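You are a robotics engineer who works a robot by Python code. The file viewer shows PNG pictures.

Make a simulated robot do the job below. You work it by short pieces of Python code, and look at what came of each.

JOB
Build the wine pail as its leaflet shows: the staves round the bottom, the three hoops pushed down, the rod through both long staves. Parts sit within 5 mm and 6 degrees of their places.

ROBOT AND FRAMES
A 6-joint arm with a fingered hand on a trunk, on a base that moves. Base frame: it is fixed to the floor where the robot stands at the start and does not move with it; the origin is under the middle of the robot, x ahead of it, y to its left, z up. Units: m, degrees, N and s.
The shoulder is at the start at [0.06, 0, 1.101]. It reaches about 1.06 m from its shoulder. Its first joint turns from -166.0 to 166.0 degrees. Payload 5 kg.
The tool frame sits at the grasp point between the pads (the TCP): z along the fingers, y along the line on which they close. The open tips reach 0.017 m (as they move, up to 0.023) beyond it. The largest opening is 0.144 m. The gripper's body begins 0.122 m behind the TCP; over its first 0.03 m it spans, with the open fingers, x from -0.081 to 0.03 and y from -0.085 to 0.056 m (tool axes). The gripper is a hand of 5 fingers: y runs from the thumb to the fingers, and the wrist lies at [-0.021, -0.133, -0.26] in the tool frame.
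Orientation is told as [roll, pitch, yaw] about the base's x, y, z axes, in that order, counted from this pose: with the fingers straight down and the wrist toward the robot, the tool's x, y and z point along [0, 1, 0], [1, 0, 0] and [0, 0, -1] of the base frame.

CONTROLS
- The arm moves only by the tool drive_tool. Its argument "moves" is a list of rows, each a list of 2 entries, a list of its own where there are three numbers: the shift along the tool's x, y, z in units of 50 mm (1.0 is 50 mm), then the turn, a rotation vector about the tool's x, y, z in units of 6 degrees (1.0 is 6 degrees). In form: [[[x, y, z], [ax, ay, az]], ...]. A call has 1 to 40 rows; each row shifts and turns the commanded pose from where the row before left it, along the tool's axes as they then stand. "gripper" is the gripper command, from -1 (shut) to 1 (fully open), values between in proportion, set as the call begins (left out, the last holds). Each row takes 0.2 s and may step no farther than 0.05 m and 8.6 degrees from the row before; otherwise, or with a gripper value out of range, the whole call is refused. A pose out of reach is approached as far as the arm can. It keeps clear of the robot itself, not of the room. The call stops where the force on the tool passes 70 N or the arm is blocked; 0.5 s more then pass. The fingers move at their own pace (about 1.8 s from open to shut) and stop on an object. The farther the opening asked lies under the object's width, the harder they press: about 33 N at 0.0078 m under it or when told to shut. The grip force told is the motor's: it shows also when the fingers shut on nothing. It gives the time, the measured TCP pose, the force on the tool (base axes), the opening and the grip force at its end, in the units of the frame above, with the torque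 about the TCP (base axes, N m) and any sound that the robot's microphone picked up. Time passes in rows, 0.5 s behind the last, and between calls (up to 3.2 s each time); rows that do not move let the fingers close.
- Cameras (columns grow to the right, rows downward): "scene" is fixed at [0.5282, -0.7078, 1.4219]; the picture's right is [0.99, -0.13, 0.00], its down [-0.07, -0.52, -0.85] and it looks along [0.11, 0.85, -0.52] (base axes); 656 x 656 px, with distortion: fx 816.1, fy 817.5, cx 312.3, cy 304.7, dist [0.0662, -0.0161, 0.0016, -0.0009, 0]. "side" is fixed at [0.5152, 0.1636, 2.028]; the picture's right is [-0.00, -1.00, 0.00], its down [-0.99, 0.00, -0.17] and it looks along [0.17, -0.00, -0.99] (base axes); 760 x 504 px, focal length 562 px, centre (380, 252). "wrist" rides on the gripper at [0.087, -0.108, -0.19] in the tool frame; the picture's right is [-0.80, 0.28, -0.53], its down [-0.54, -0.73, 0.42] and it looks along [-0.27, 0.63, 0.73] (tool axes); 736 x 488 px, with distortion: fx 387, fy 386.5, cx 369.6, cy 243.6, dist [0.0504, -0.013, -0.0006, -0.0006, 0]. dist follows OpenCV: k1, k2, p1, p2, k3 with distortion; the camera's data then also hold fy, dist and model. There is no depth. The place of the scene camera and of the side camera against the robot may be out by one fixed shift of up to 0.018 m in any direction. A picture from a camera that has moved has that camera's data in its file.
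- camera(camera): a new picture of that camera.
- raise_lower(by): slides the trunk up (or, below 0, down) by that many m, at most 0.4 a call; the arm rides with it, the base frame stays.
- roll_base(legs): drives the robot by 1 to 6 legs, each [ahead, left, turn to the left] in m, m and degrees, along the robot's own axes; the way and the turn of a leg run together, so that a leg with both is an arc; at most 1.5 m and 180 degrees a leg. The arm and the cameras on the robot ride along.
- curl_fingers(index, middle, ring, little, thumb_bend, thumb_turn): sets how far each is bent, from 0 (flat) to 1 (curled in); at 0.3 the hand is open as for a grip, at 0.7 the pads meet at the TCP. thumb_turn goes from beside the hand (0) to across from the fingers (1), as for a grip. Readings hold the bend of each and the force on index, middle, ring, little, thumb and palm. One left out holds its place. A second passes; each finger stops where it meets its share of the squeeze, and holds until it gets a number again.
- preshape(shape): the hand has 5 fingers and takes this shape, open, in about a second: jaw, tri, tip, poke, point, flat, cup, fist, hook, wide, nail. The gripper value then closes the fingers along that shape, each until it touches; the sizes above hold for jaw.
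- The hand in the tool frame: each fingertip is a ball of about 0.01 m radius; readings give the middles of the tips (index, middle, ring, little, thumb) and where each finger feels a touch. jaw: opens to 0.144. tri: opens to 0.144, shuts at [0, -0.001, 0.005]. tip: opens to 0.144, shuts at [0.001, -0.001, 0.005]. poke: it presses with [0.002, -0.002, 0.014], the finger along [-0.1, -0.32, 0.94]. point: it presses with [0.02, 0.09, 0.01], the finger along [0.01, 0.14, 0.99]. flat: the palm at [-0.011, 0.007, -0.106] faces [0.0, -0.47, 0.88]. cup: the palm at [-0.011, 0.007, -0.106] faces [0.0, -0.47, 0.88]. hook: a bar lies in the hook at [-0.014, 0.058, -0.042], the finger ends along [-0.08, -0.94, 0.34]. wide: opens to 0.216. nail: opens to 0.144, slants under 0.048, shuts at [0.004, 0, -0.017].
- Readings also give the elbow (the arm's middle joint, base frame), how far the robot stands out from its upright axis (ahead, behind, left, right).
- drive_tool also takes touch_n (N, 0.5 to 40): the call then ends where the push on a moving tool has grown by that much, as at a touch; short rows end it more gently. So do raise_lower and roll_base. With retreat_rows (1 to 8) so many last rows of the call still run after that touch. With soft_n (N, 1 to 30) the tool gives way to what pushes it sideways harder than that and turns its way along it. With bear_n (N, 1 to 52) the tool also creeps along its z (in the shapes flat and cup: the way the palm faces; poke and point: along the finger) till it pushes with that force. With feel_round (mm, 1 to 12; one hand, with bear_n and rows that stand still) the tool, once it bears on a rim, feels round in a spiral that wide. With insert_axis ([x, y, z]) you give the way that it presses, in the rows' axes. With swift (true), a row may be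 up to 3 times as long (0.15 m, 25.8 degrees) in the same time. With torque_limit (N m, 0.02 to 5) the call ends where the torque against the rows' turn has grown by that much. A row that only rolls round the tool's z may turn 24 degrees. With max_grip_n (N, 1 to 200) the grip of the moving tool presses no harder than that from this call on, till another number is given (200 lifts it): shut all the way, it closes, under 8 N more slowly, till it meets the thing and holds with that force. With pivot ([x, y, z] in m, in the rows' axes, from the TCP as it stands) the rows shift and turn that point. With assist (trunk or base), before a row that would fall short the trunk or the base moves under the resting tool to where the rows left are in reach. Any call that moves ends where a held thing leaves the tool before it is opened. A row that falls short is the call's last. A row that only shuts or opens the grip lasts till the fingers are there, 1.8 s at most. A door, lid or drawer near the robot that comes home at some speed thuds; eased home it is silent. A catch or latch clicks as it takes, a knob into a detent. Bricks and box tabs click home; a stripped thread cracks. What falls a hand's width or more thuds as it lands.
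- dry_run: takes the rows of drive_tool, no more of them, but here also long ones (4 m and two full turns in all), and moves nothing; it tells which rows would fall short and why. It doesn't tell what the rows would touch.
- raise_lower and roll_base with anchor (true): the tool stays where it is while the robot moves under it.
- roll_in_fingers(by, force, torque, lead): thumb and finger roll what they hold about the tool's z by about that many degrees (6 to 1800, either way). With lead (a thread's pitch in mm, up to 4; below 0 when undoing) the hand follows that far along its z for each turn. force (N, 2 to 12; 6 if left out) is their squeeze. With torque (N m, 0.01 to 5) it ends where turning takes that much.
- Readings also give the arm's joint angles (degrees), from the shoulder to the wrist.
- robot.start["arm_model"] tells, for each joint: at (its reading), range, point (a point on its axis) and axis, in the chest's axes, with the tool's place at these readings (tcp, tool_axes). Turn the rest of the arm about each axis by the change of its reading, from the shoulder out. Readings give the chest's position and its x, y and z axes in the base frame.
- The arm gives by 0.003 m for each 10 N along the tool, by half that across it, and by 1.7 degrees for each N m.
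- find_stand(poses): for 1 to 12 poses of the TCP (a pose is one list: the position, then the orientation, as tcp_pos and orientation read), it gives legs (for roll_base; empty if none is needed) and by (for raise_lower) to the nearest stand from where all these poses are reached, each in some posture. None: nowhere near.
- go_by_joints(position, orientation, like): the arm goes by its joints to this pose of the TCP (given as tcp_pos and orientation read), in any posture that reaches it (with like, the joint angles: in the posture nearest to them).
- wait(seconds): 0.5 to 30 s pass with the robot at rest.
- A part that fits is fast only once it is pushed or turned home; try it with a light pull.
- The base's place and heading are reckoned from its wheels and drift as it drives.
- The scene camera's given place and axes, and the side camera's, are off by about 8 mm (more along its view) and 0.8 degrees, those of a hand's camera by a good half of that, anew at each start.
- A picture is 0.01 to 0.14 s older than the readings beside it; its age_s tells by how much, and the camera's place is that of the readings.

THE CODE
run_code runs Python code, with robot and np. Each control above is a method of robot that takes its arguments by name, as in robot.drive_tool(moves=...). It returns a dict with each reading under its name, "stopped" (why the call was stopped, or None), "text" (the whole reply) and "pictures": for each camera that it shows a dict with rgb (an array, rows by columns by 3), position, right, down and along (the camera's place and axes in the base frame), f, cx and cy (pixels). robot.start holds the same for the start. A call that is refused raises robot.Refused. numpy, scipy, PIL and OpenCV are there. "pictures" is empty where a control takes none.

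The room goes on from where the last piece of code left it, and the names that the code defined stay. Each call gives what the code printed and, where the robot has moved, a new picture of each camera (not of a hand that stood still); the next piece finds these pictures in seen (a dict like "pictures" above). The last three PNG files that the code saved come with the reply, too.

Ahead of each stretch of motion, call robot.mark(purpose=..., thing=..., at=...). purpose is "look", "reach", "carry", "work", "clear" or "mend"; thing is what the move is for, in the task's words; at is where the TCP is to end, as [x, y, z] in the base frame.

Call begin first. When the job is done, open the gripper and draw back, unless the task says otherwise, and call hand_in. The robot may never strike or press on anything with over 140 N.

Request:
begin()

```text
The code runs in /workdir/runs/start0.
clock: 0.0
tcp_pos: [0.4239, -0.2915, 1.1547]
orientation: [0.0, 0.1, 0.0]
contact_force: [0.1, 0.1, -0.1]
wrist_torque: [0.0, -0.01, 0.0]
gripper_width: 0.1434
finger_force: 0.1
shape: jaw
bend: [0.3, 0.3, 0.3, 0.3, 0.3, 0.97]
finger forces: [0.0, 0.1, 0.1, 0.0, 0.0, 0.0]
fingertips: [[0.0097, 0.0809, 0.0049], [-0.0153, 0.0819, 0.006], [-0.0388, 0.0831, 0.0002], [-0.0609, 0.0798, -0.0258], [0.0002, -0.0833, 0.0032]]
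joint angles: [53.7, -9.9, 0.0, 111.0, 14.7, 70.2, -85.5]
elbow: [0.0443, 0.0169, 1.455]
trunk travel left (down, up): [-0.51, 0.08]
robot x, y, heading: [0.0035, -0.005, -0.1]
stands out: [0.531, 0.319, 0.319, 0.38]
chest position: [0.0004, -0.0007, 1.1015]
chest axes: [[1.0, 0.0, -0.0002], [0.0, 1.0, 0.0002], [0.0002, -0.0002, 1.0]]
at 0 s; pictures: scene, wrist, side
```

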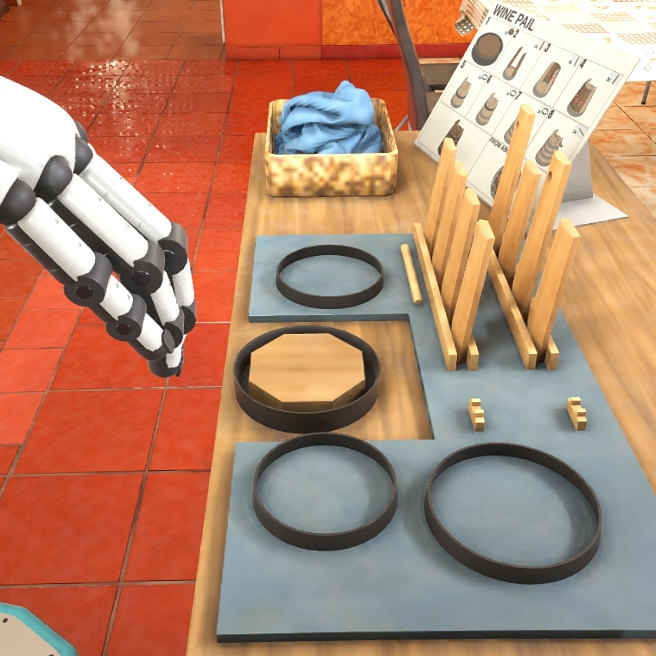

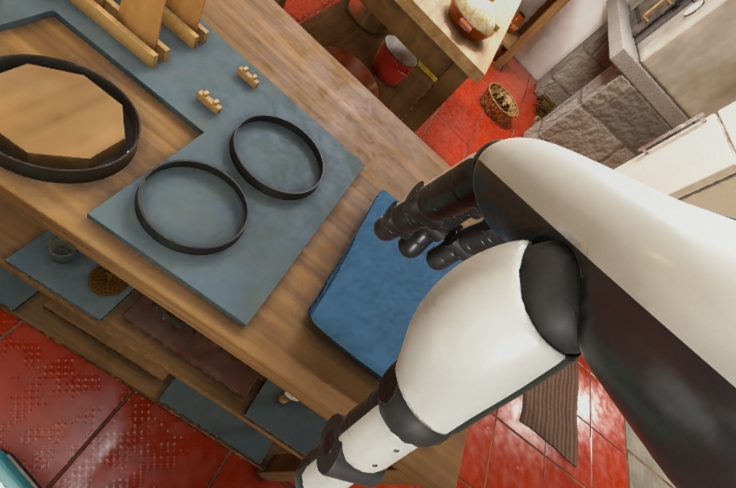

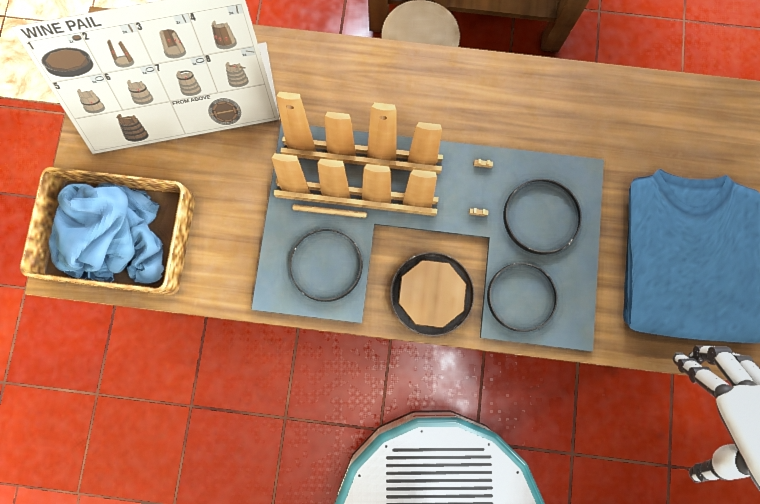

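```python
import numpy as np, cv2
from PIL import Image
print(robot.start.keys())
for k,v in robot.start.items():
    if k not in ('pictures',): print(k, v)
P=robot.start['pictures']
for k,v in P.items():
    print(k,{a:(b if a!='rgb' else b.shape) for a,b in v.items()})
def crop(img,box,s,name):
    x0,y0,x1,y1=box
    im=Image.fromarray(img).crop(box).resize((int((x1-x0)*s),int((y1-y0)*s)),Image.LANCZOS); im.save(name)
crop(P['side']['rgb'],(10,0,290,160),5,'a.png')
crop(P['scene']['rgb'],(405,0,656,240),5,'b.png')
```

```text
dict_keys(['stopped', 'text', 'clock', 'tcp_pos', 'orientation', 'contact_force', 'wrist_torque', 'gripper_width', 'finger_force', 'shape', 'bend', 'finger forces', 'fingertips', 'joint angles', 'elbow', 'trunk travel left (down, up)', 'robot x, y, heading', 'stands out', 'chest position', 'chest axes', 'pictures', 'arm_model'])
stopped None
text clock: 0.0
tcp_pos: [0.4239, -0.2915, 1.1547]
orientation: [0.0, 0.1, 0.0]
contact_force: [0.1, 0.1, -0.1]
wrist_torque: [0.0, -0.01, 0.0]
gripper_width: 0.1434
finger_force: 0.1
shape: jaw
bend: [0.3, 0.3, 0.3, 0.3, 0.3, 0.97]
finger forces: [0.0, 0.1, 0.1, 0.0, 0.0, 0.0]
fingertips: [[0.0097, 0.0809, 0.0049], [-0.0153, 0.0819, 0.006], [-0.0388, 0.0831, 0.0002], [-0.0609, 0.0798, -0.0258], [0.0002, -0.0833, 0.0032]]
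joint angles: [53.7, -9.9, 0.0, 111.0, 14.7, 70.2, -85.5]
elbow: [0.0443, 0.0169, 1.455]
trunk travel left (down, up): [-0.51, 0.08]
robot x, y, heading: [0.0035, -0.005, -0.1]
stands out: [0.531, 0.319, 0.319, 0.38]
chest position: [0.0004, -0.0007, 1.1015]
chest axes: [[1.0, 0.0, -0.0002], [0.0, 1.0, 0.0002], [0.0002, -0.0002, 1.0]]
clock 0.0
tcp_pos [0.4239, -0.2915, 1.1547]
orientation [0.0, 0.1, 0.0]
contact_force [0.1, 0.1, -0.1]
wrist_torque [0.0, -0.01, 0.0]
gripper_width 0.1434
finger_force 0.1
shape jaw
bend [0.3, 0.3, 0.3, 0.3, 0.3, 0.97]
finger forces [0.0, 0.1, 0.1, 0.0, 0.0, 0.0]
fingertips [[0.0097, 0.0809, 0.0049], [-0.0153, 0.0819, 0.006], [-0.0388, 0.0831, 0.0002], [-0.0609, 0.0798, -0.0258], [0.0002, -0.0833, 0.0032]]
joint angles [53.7, -9.9, 0.0, 111.0, 14.7, 70.2, -85.5]
elbow [0.0443, 0.0169, 1.455]
trunk travel left (down, up) [-0.51, 0.08]
robot x, y, heading [0.0035, -0.005, -0.1]
stands out [0.531, 0.319, 0.319, 0.38]
chest position [0.0004, -0.0007, 1.1015]
chest axes [[1.0, 0.0, -0.0002], [0.0, 1.0, 0.0002], [0.0002, -0.0002, 1.0]]
arm_model {'at': [53.65, -9.9, 0.0, 111.0, 14.71, 70.21, -85.51], 'range': [[-164.0, 164.0], [-84.0, 118.0], [0.0, 0.0], [2.0, 147.0], [-164.0, 164.0], [-164.0, 164.0], [-172.0, 172.0]], 'point': [[0.0598, 0.0002, -0.1714], [0.0597, 0.0003, 0.0003], [0.0489, 0.015, 0.1048], [0.0464, 0.0183, 0.3554], [0.1273, -0.0915, 0.3686], [0.2895, -0.312, 0.315], [0.3316, -0.3121, 0.2591]], 'axis': [[0.0002, -0.0002, -1.0], [0.8055, 0.5927, 0.0], [0.0, 0.0, 0.0], [0.8055, 0.5927, 0.0], [0.5816, -0.7904, -0.1922], [0.9906, 0.067, 0.1196], [0.6015, -0.0008, -0.7989]], 'slides': [False, False, False, False, False, False, False], 'tcp': [0.4228, -0.291, 0.0547], 'tool_axes': [[0.0008, 1.0, -0.0004], [1.0, -0.0008, -0.0004], [-0.0004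, -0.0004, -1.0]]}
scene {'position': array([ 0.5282, -0.7078,  1.4219]), 'right': array([ 0.9909, -0.1346,  0.    ]), 'down': array([-0.0701, -0.5162, -0.8536]), 'along': array([ 0.1149,  0.8458, -0.521 ]), 'f': 816.1, 'cx': 312.3, 'cy': 304.7, 'fy': 817.5, 'dist': array([ 0.0662, -0.0161,  0.0016, -0.0009,  0.    ]), 'model': 'radial', 'age_s': 0.052, 'rgb': (656, 656, 3)}
wrist {'position': array([ 0.3146, -0.2043,  1.3456]), 'right': array([ 0.2837, -0.7965,  0.5339]), 'down': array([-0.7274, -0.5416, -0.4215]), 'along': array([ 0.6249, -0.2688, -0.733 ]), 'f': 387.0, 'cx': 369.6, 'cy': 243.6, 'fy': 386.5, 'dist': array([ 0.0504, -0.013 , -0.0006, -0.0006,  0.    ]), 'model': 'radial', 'age_s': 0.051, 'rgb': (488, 736, 3)}
side {'position': array([0.5152, 0.1636, 2.028 ]), 'right': array([-0.0012, -1.    ,  0.    ]), 'down': array([-0.9855,  0.0011, -0.1696]), 'along': array([ 1.696e-01, -2.000e-04, -9.855e-01]), 'f': 562.3, 'cx': 380.0, 'cy': 252.0, 'age_s': 0.049, 'rgb': (504, 760, 3)}
at 0 s; pictures: a.png, b.png
```

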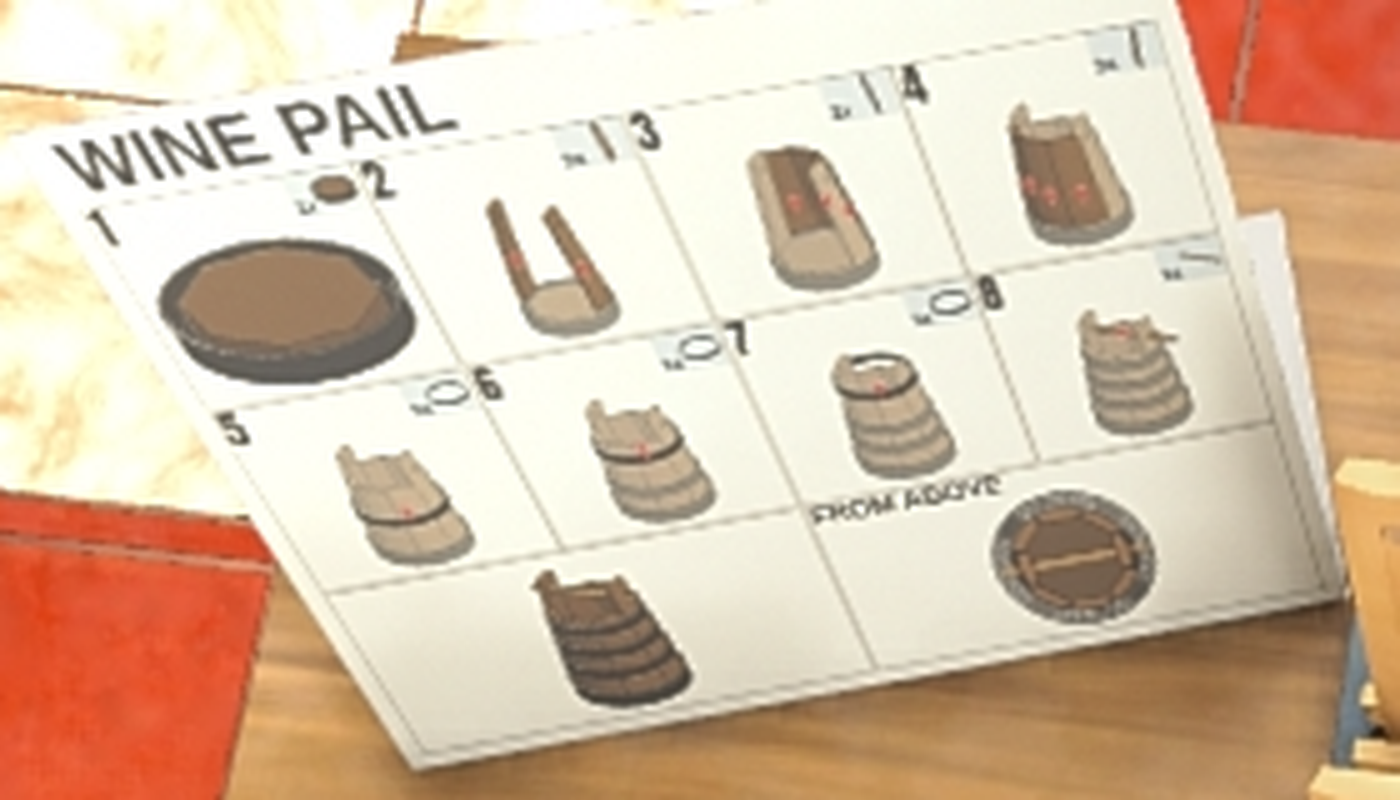

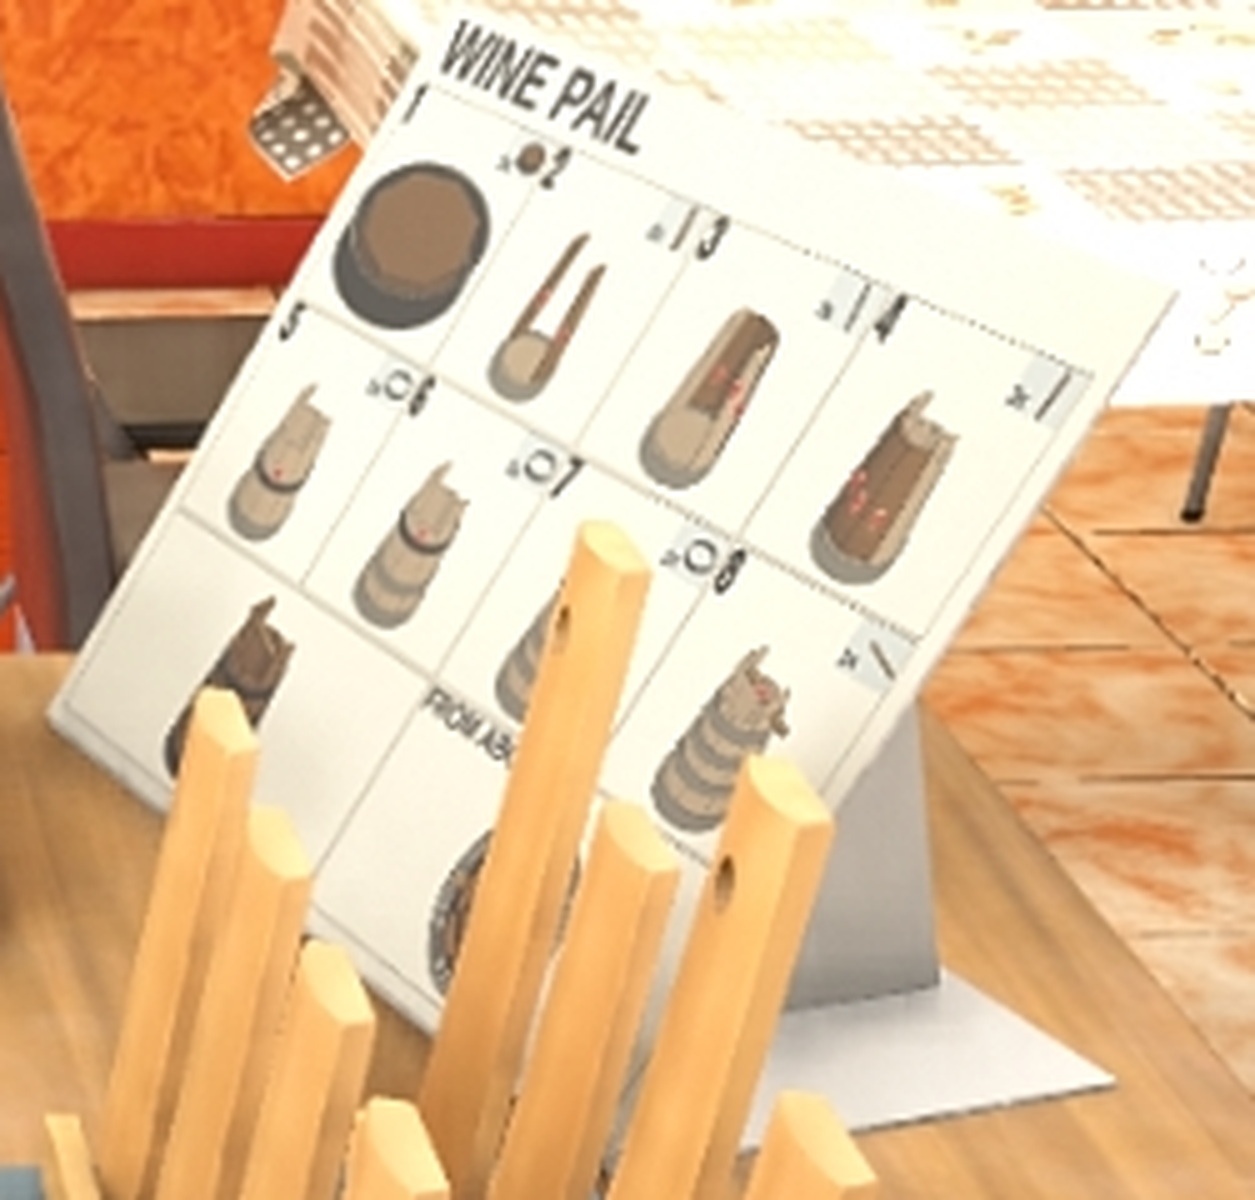

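```python
crop(P['side']['rgb'],(245,80,505,345),5,'a.png')
crop(P['scene']['rgb'],(380,90,620,450),4,'b.png')
crop(P['scene']['rgb'],(220,230,440,450),6,'c.png')
```

```text
at 0 s; pictures: a.png, b.png, c.png
```

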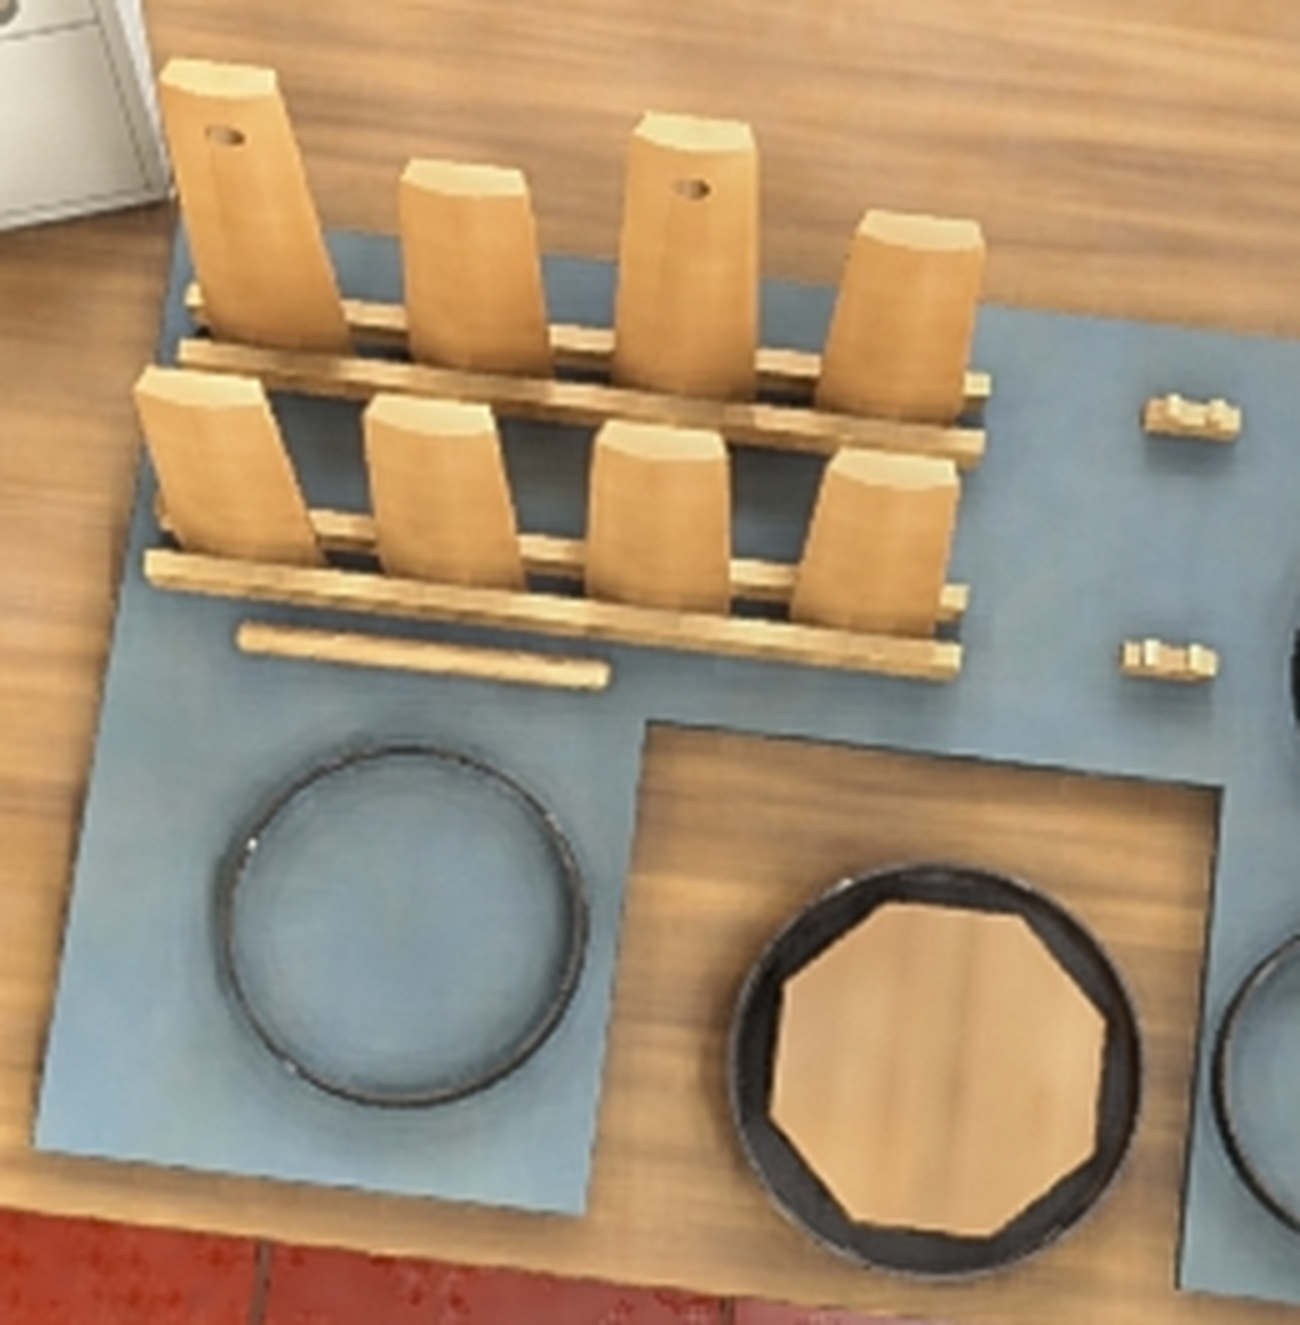

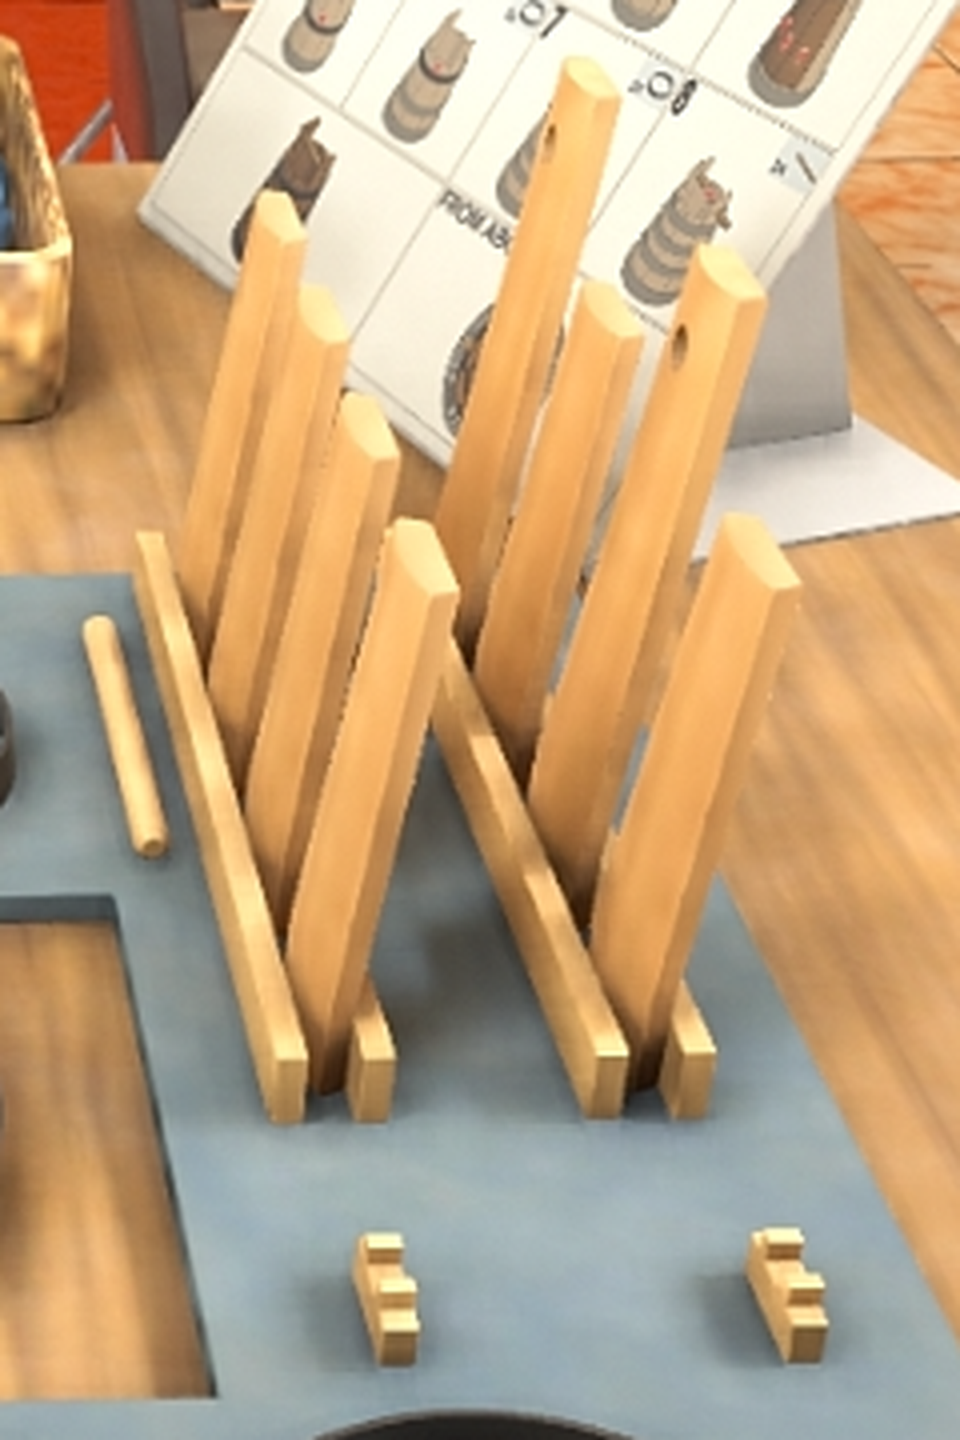

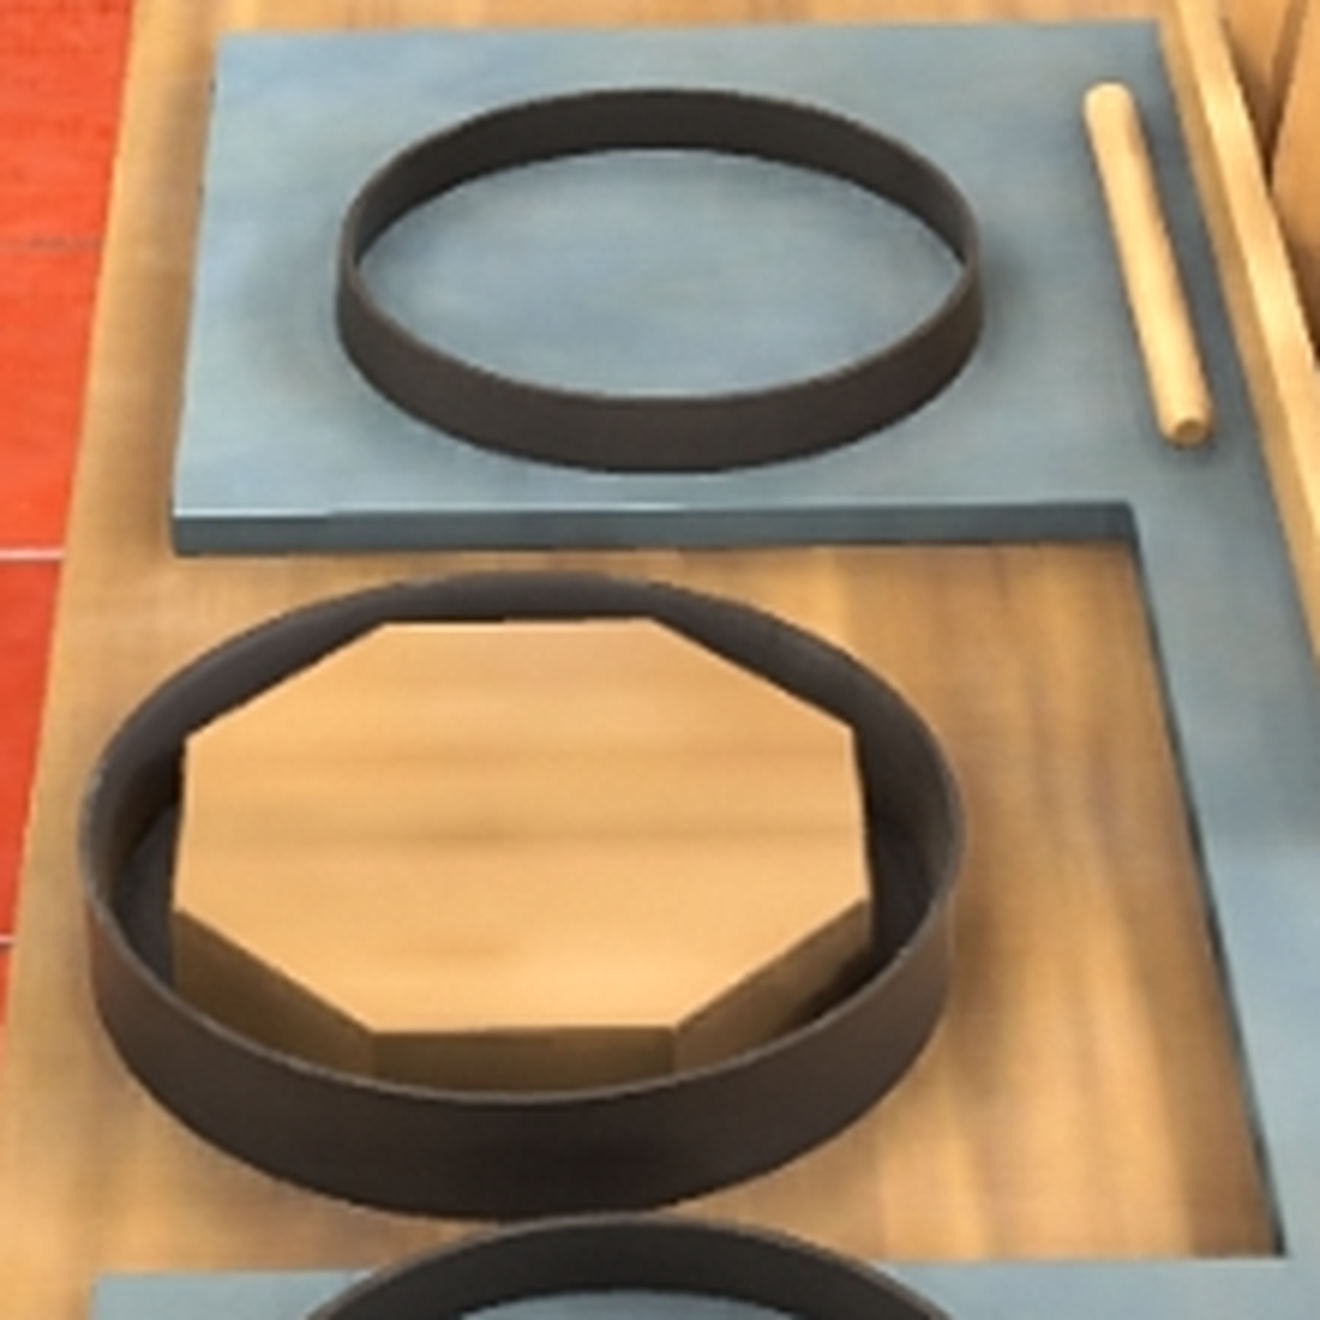

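```python
from scipy.spatial.transform import Rotation as Rot
from scipy.optimize import least_squares
from PIL import ImageDraw
def camK(c):
    return np.array([[c['f'],0,c['cx']],[0,c.get('fy',c['f']),c['cy']],[0,0,1.]]), np.array(c.get('dist',np.zeros(5)),float)
def camR(c):
    R=np.array([c['right'],c['down'],c['along']],float)
    u,s,vt=np.linalg.svd(R); return u@vt
def proj(c,X):
    X=np.atleast_2d(np.array(X,float)); K,d=camK(c); R=camR(c)
    Y=(X-c['position'])@R.T
    x=Y[:,0]/Y[:,2]; y=Y[:,1]/Y[:,2]; r2=x*x+y*y
    k=1+d[0]*r2+d[1]*r2**2+d[4]*r2**3
    xd=x*k+2*d[2]*x*y+d[3]*(r2+2*x*x); yd=y*k+d[2]*(r2+2*y*y)+2*d[3]*x*y
    return np.stack([K[0,0]*xd+K[0,2],K[1,1]*yd+K[1,2]],1)
def ray(c,uv):
    K,d=camK(c); p=cv2.undistortPointsIter(np.array(uv,float).reshape(-1,1,2),K,d,None,None,(3,50,1e-10)).reshape(-1,2)
    v=np.c_[p,np.ones(len(p))]@camR(c); return v/np.linalg.norm(v,axis=1)[:,None]
def onz(c,uv,z):
    r=ray(c,uv); t=(z-c['position'][2])/r[:,2]; return c['position']+r*t[:,None]
def tri(obs):
    A=np.zeros((3,3));b=np.zeros(3)
    for c,uv in obs:
        r=ray(c,uv)[0];M=np.eye(3)-np.outer(r,r);A+=M;b+=M@c['position']
    X=np.linalg.solve(A,b)
    return X,[np.round(proj(c,X)[0]-uv,1) for c,uv in obs]
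def gcrop(img,box,s,name,step=10,pts=None,lines=None,gamma=1.0,grid=True):
    x0,y0,x1,y1=box
    if gamma!=1: img=(255*(img/255.)**gamma).astype(np.uint8)
    im=Image.fromarray(img).crop(box).resize((int((x1-x0)*s),int((y1-y0)*s)),Image.BICUBIC)
    d=ImageDraw.Draw(im)
    f=lambda p:((p[0]-x0+.5)*s,(p[1]-y0+.5)*s)
    if grid:
      for x in range(-(-x0//step)*step,x1,step):
        X=(x-x0+.5)*s; d.line([X,0,X,8],fill=(0,255,0)); d.text((X+2,8),str(x),fill=(0,255,0))
        for y in range(-(-y0//step)*step,y1,step):
            Y=(y-y0+.5)*s; d.point([(X,Y),(X+1,Y),(X,Y+1),(X-1,Y),(X,Y-1)],fill=(0,255,0))
      for y in range(-(-y0//step)*step,y1,step):
        Y=(y-y0+.5)*s; d.line([0,Y,8,Y],fill=(0,255,0)); d.text((10,Y-5),str(y),fill=(0,255,0))
    if pts is not None:
        for p in pts:
            X,Y=f(p); d.ellipse([X-2,Y-2,X+2,Y+2],outline=(255,0,255))
    if lines is not None:
        for L in lines:
            d.line([f(p) for p in L],fill=(255,0,255),width=1)
    im.save(name)
np.set_printoptions(precision=4,suppress=True,linewidth=160)
S0,D0,W0=P['scene'],P['side'],P['wrist']
def uncrop(box,s,p): return (np.array(p,float)/s+np.array(box[:2])-.5)
bd=(245,80);bs=(380,90);bc=(220,230)
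m={'matin_l':((648,720),bc,6,(1130,503)),'matin_r':((1222,788),bc,6,(1287,1255)),'matfl_r':((584,1215),bc,6,(174,515)),'matfl_l':((35,1147),bc,6,(219,37)),'matfr_l':((1180,1287),bc,6,(95,1277)),
'oct1':((882,901),bc,6,(853,728)),'oct2':((1021,914),bc,6,(868,897)),'oct3':((1106,1022),bc,6,(676,1026)),'oct4':((1094,1149),bc,6,(373,1034)),'oct5':((988,1237),bc,6,(175,906)),'oct6':((852,1222),bc,6,(187,741)),'oct7':((770,1112),bc,6,(385,623)),'oct8':((783,985),bc,6,(650,617)),
'hole1':((224,135),bs,4,(549,140)),'hole2':((692,188),bs,4,(680,345)),'rod_r':((606,675),bc,6,(1187,430))}
for k,(a,b,s,c) in m.items():
    print(k,*tri([(D0,uncrop(bd,5,a)),(S0,uncrop(b,s,c))]))
crop(W0['rgb'],(0,0,380,340),4,'a.png')
crop(S0['rgb'],(200,380,656,656),3,'b.png')
crop(D0['rgb'],(460,130,640,370),5,'c.png')
```

```text
matin_l [0.7769 0.1762 0.8541] [array([-0.1,  1. ]), array([ 1.6, -0.3])]
matin_r [ 0.7469 -0.0683  0.8527] [array([-0.2,  1.1]), array([ 2.3, -0.4])]
matfl_r [0.5682 0.2024 0.8519] [array([-0. ,  0.4]), array([ 0.6, -0.1])]
matfl_l [0.5961 0.4313 0.8529] [array([-0. ,  0.6]), array([ 0.8, -0.1])]
matfr_l [ 0.538  -0.0445  0.8511] [array([0. , 0.6]), array([ 1.1, -0.1])]
oct1 [0.6963 0.0782 0.8688] [array([-0.1,  0.9]), array([ 1.6, -0.3])]
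oct2 [0.6893 0.0207 0.8706] [array([-0.1,  1.5]), array([ 2.7, -0.4])]
oct3 [ 0.6457 -0.0136  0.871 ] [array([-0. ,  0.7]), array([ 1.3, -0.2])]
oct4 [ 0.5923 -0.0074  0.8701] [array([-0. ,  1.2]), array([ 2.3, -0.3])]
oct5 [0.558  0.0366 0.8695] [array([0. , 0.5]), array([ 0.9, -0.1])]
oct6 [0.5642 0.0921 0.8683] [array([-0. ,  0.5]), array([ 0.9, -0.1])]
oct7 [0.6081 0.1255 0.8706] [array([-0.,  1.]), array([ 1.7, -0.2])]
oct8 [0.6613 0.1198 0.871 ] [array([-0. ,  0.7]), array([ 1.2, -0.2])]
hole1 [0.9544 0.3315 1.0479] [array([-0.3,  1.5]), array([ 2. , -0.7])]
hole2 [0.9339 0.1586 1.0453] [array([-0.5,  1.8]), array([ 2.9, -0.9])]
rod_r [0.7944 0.1941 0.8607] [array([-0.2,  1.3]), array([ 2.1, -0.4])]
at 0 s; pictures: a.png, b.png, c.png
```

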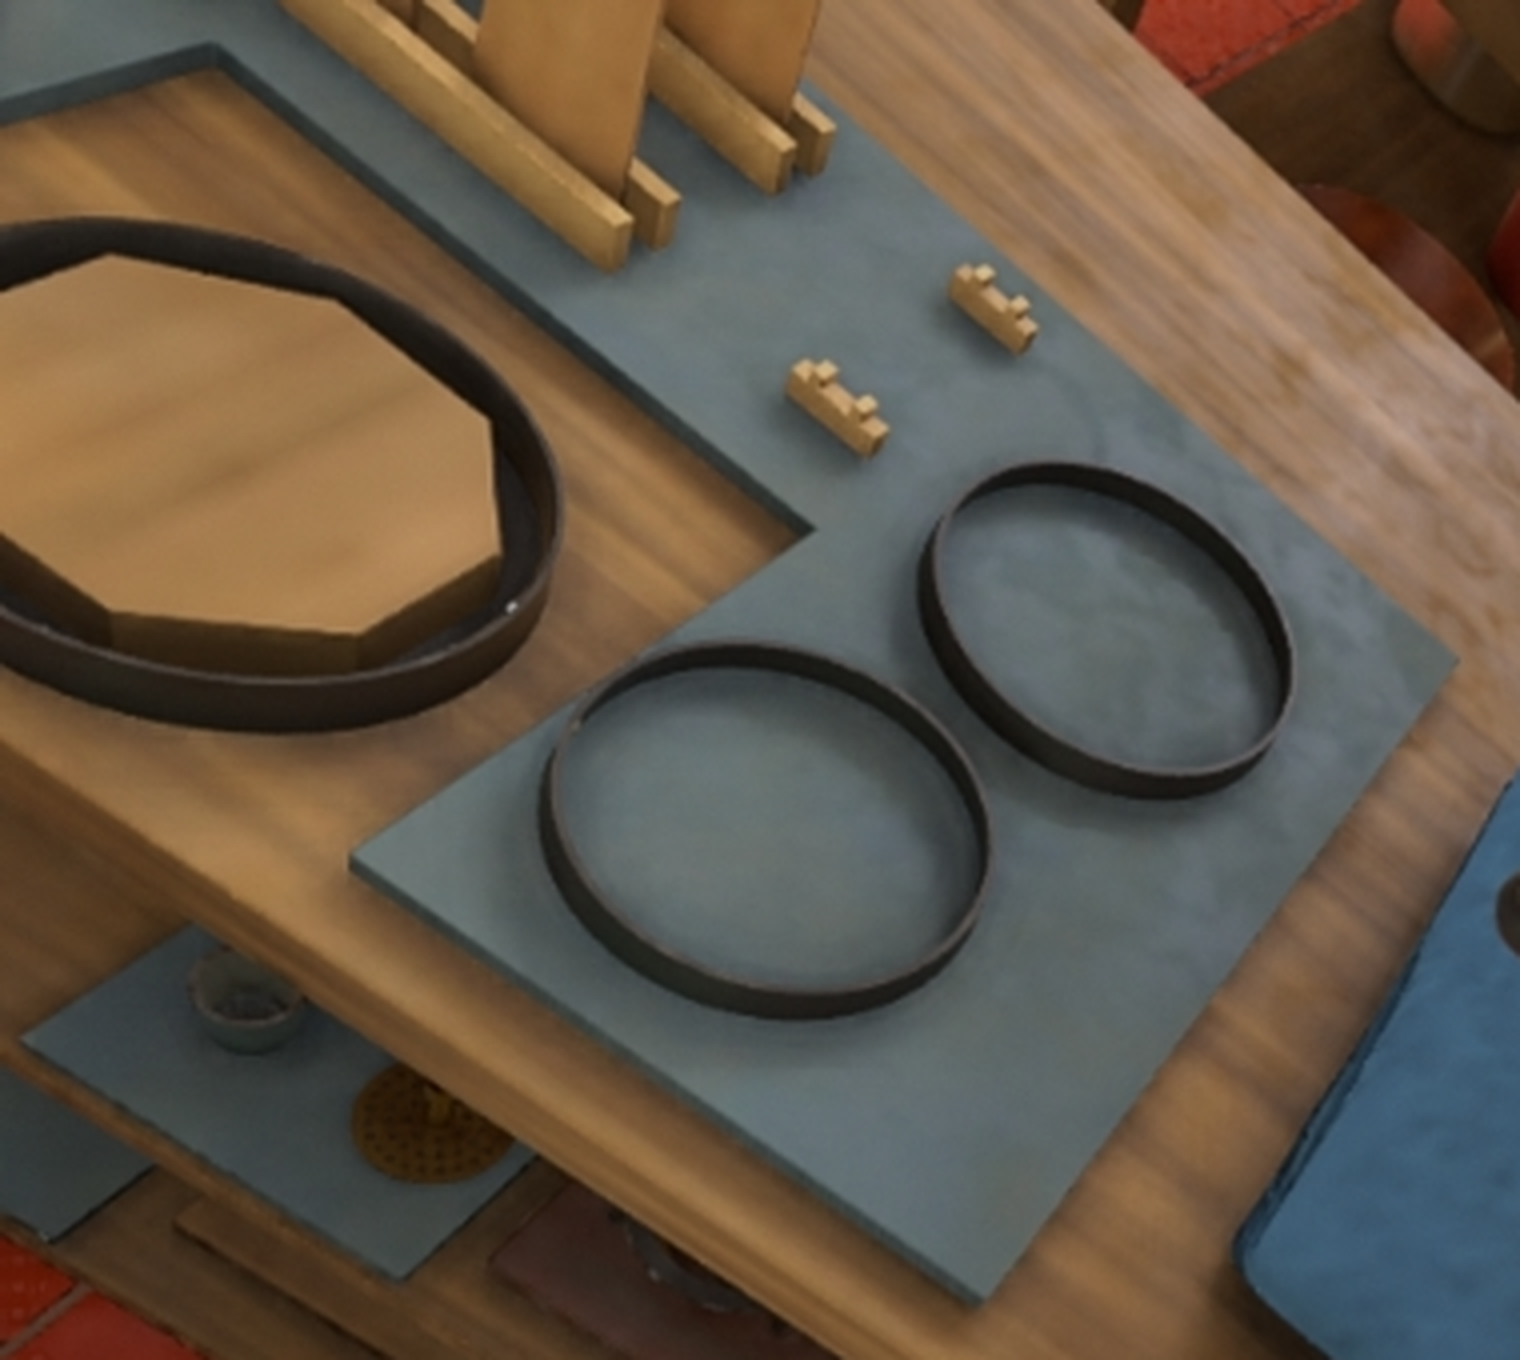

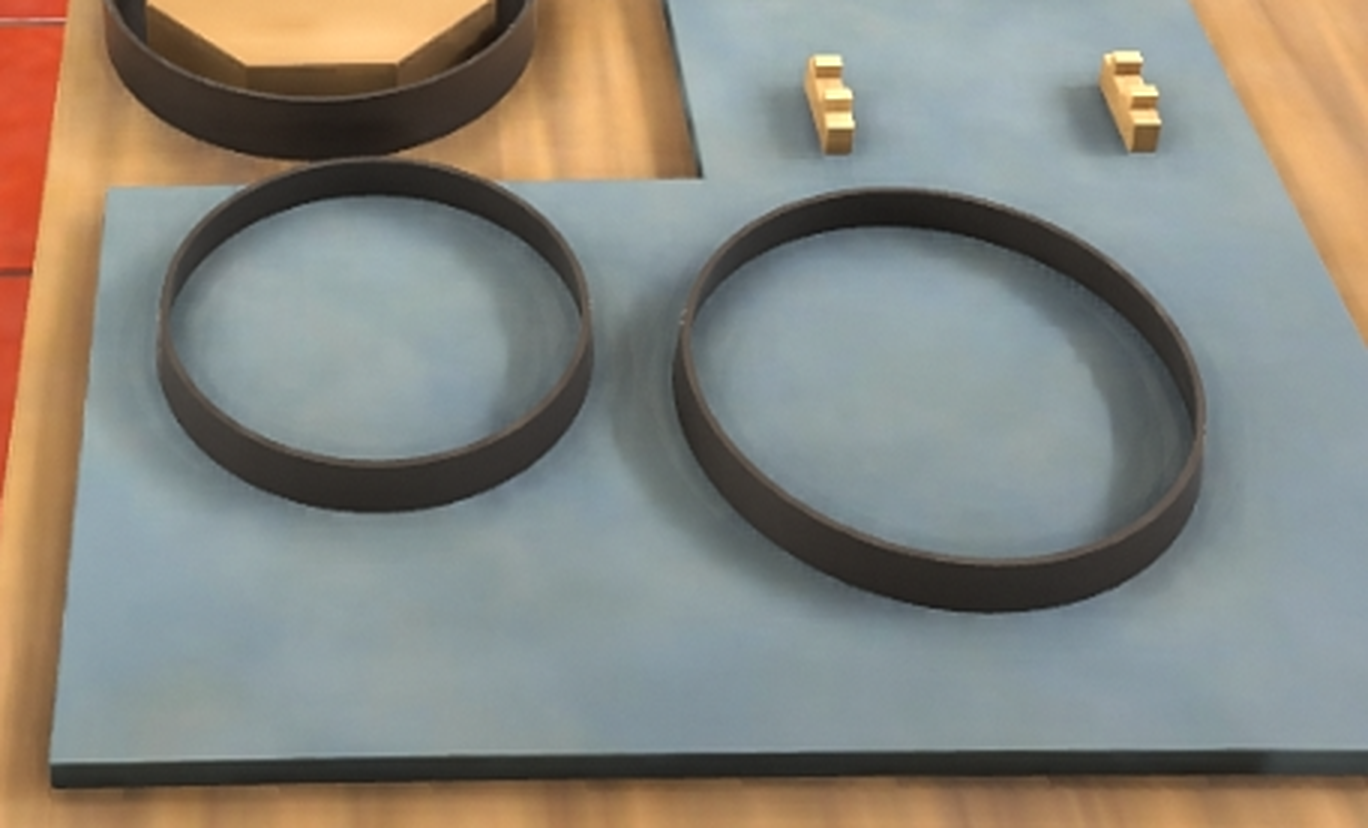

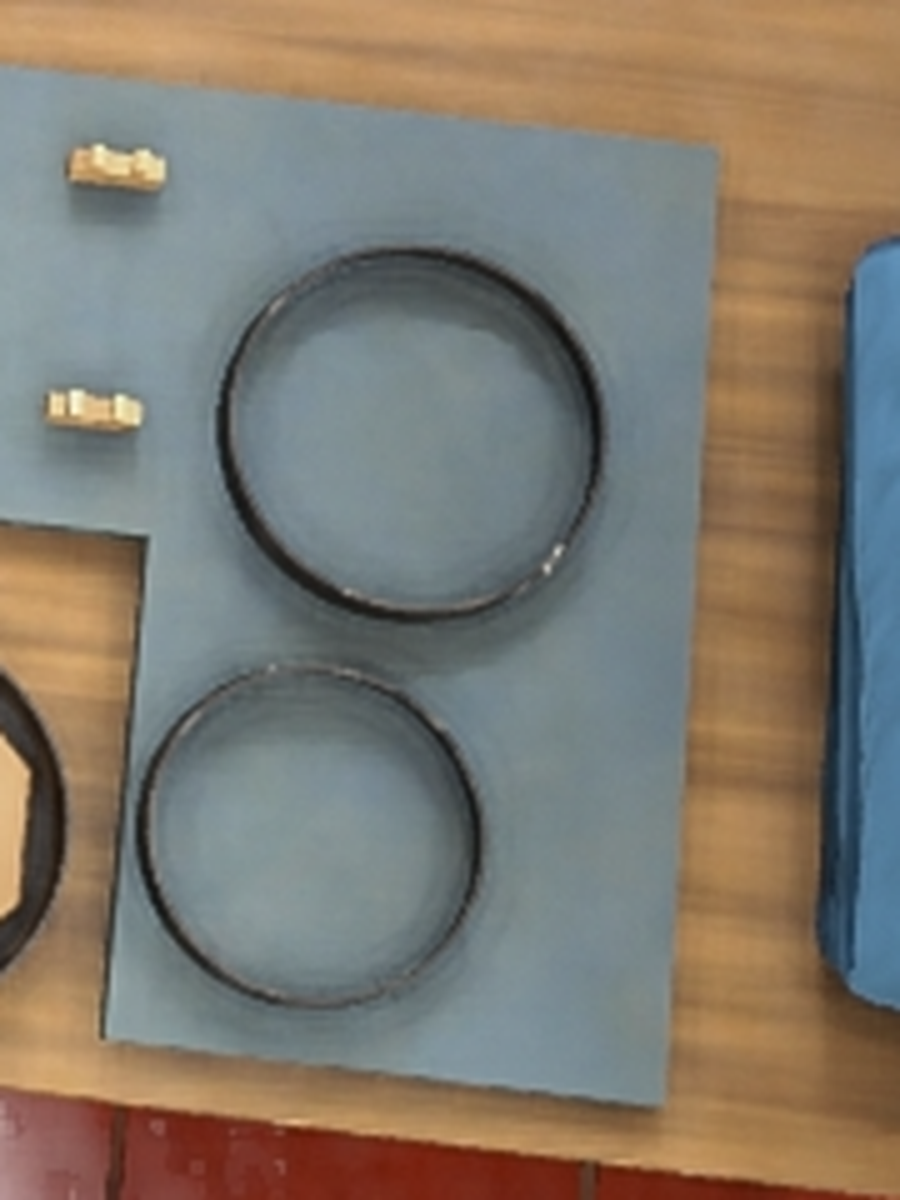

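```python
R0=np.array([[0,1,0],[1,0,0],[0,0,-1.]]).T
def Rof(o): return Rot.from_euler('xyz',o,degrees=True).as_matrix()@R0
def oof(R): return Rot.from_matrix(R@R0.T).as_euler('xyz',degrees=True)
st=robot.start
tips=np.array(st['tcp_pos'])+np.array(st['fingertips'])@Rof(st['orientation']).T
print(tips, proj(S0,tips),proj(D0,tips),proj(W0,tips))
gcrop(S0['rgb'],(60,230,220,400),7,'a.png',pts=proj(S0,tips),gamma=0.7)
gcrop(D0['rgb'],(660,330,760,504),7,'b.png',pts=proj(D0,tips),gamma=0.7)
gcrop(W0['rgb'],(280,150,520,488),4,'c.png',pts=proj(W0,tips),gamma=0.6,step=20)
for k,(a,b,s,c) in m.items():
    X=tri([(D0,uncrop(bd,5,a)),(S0,uncrop(b,s,c))])[0]; print(k,(proj(W0,X)[0]+.5)*4)
```

```text
[[ 0.5048 -0.2818  1.1497]
 [ 0.5058 -0.3068  1.1486]
 [ 0.507  -0.3303  1.1544]
 [ 0.5037 -0.3524  1.1804]
 [ 0.3406 -0.2913  1.1516]] [[ 180.4006  327.8767]
 [ 182.1732  352.4397]
 [ 183.4795  367.5808]
 [ 173.07    351.9916]
 [-114.0738  355.9141]] [[669.8953 355.3024]
 [685.72   354.6156]
 [703.047  353.8318]
 [728.1037 356.2012]
 [686.7857 467.8421]] [[384.7219 224.796 ]
 [410.348  242.9318]
 [439.171  255.3   ]
 [485.6824 260.6482]
 [311.3028 481.2647]]
matin_l [201.909   -9.1545]
matin_r [823.8741 501.1126]
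matfl_r [-561.515   197.5308]
matfl_l [-1358.4666  -429.2282]
matfr_l [347.9795 835.8414]
oct1 [322.1123 260.559 ]
oct2 [487.8557 386.569 ]
oct3 [502.1426 524.072 ]
oct4 [357.4291 610.2851]
oct5 [ 97.1358 584.2352]
oct6 [-109.0475  443.3222]
oct7 [-98.3256 277.2159]
oct8 [ 88.2109 209.8733]
hole1 [   95.5925 -1178.2009]
hole2 [ 609.5467 -676.1452]
rod_r [185.5736 -82.685 ]
at 0 s; pictures: a.png, b.png, c.png
```

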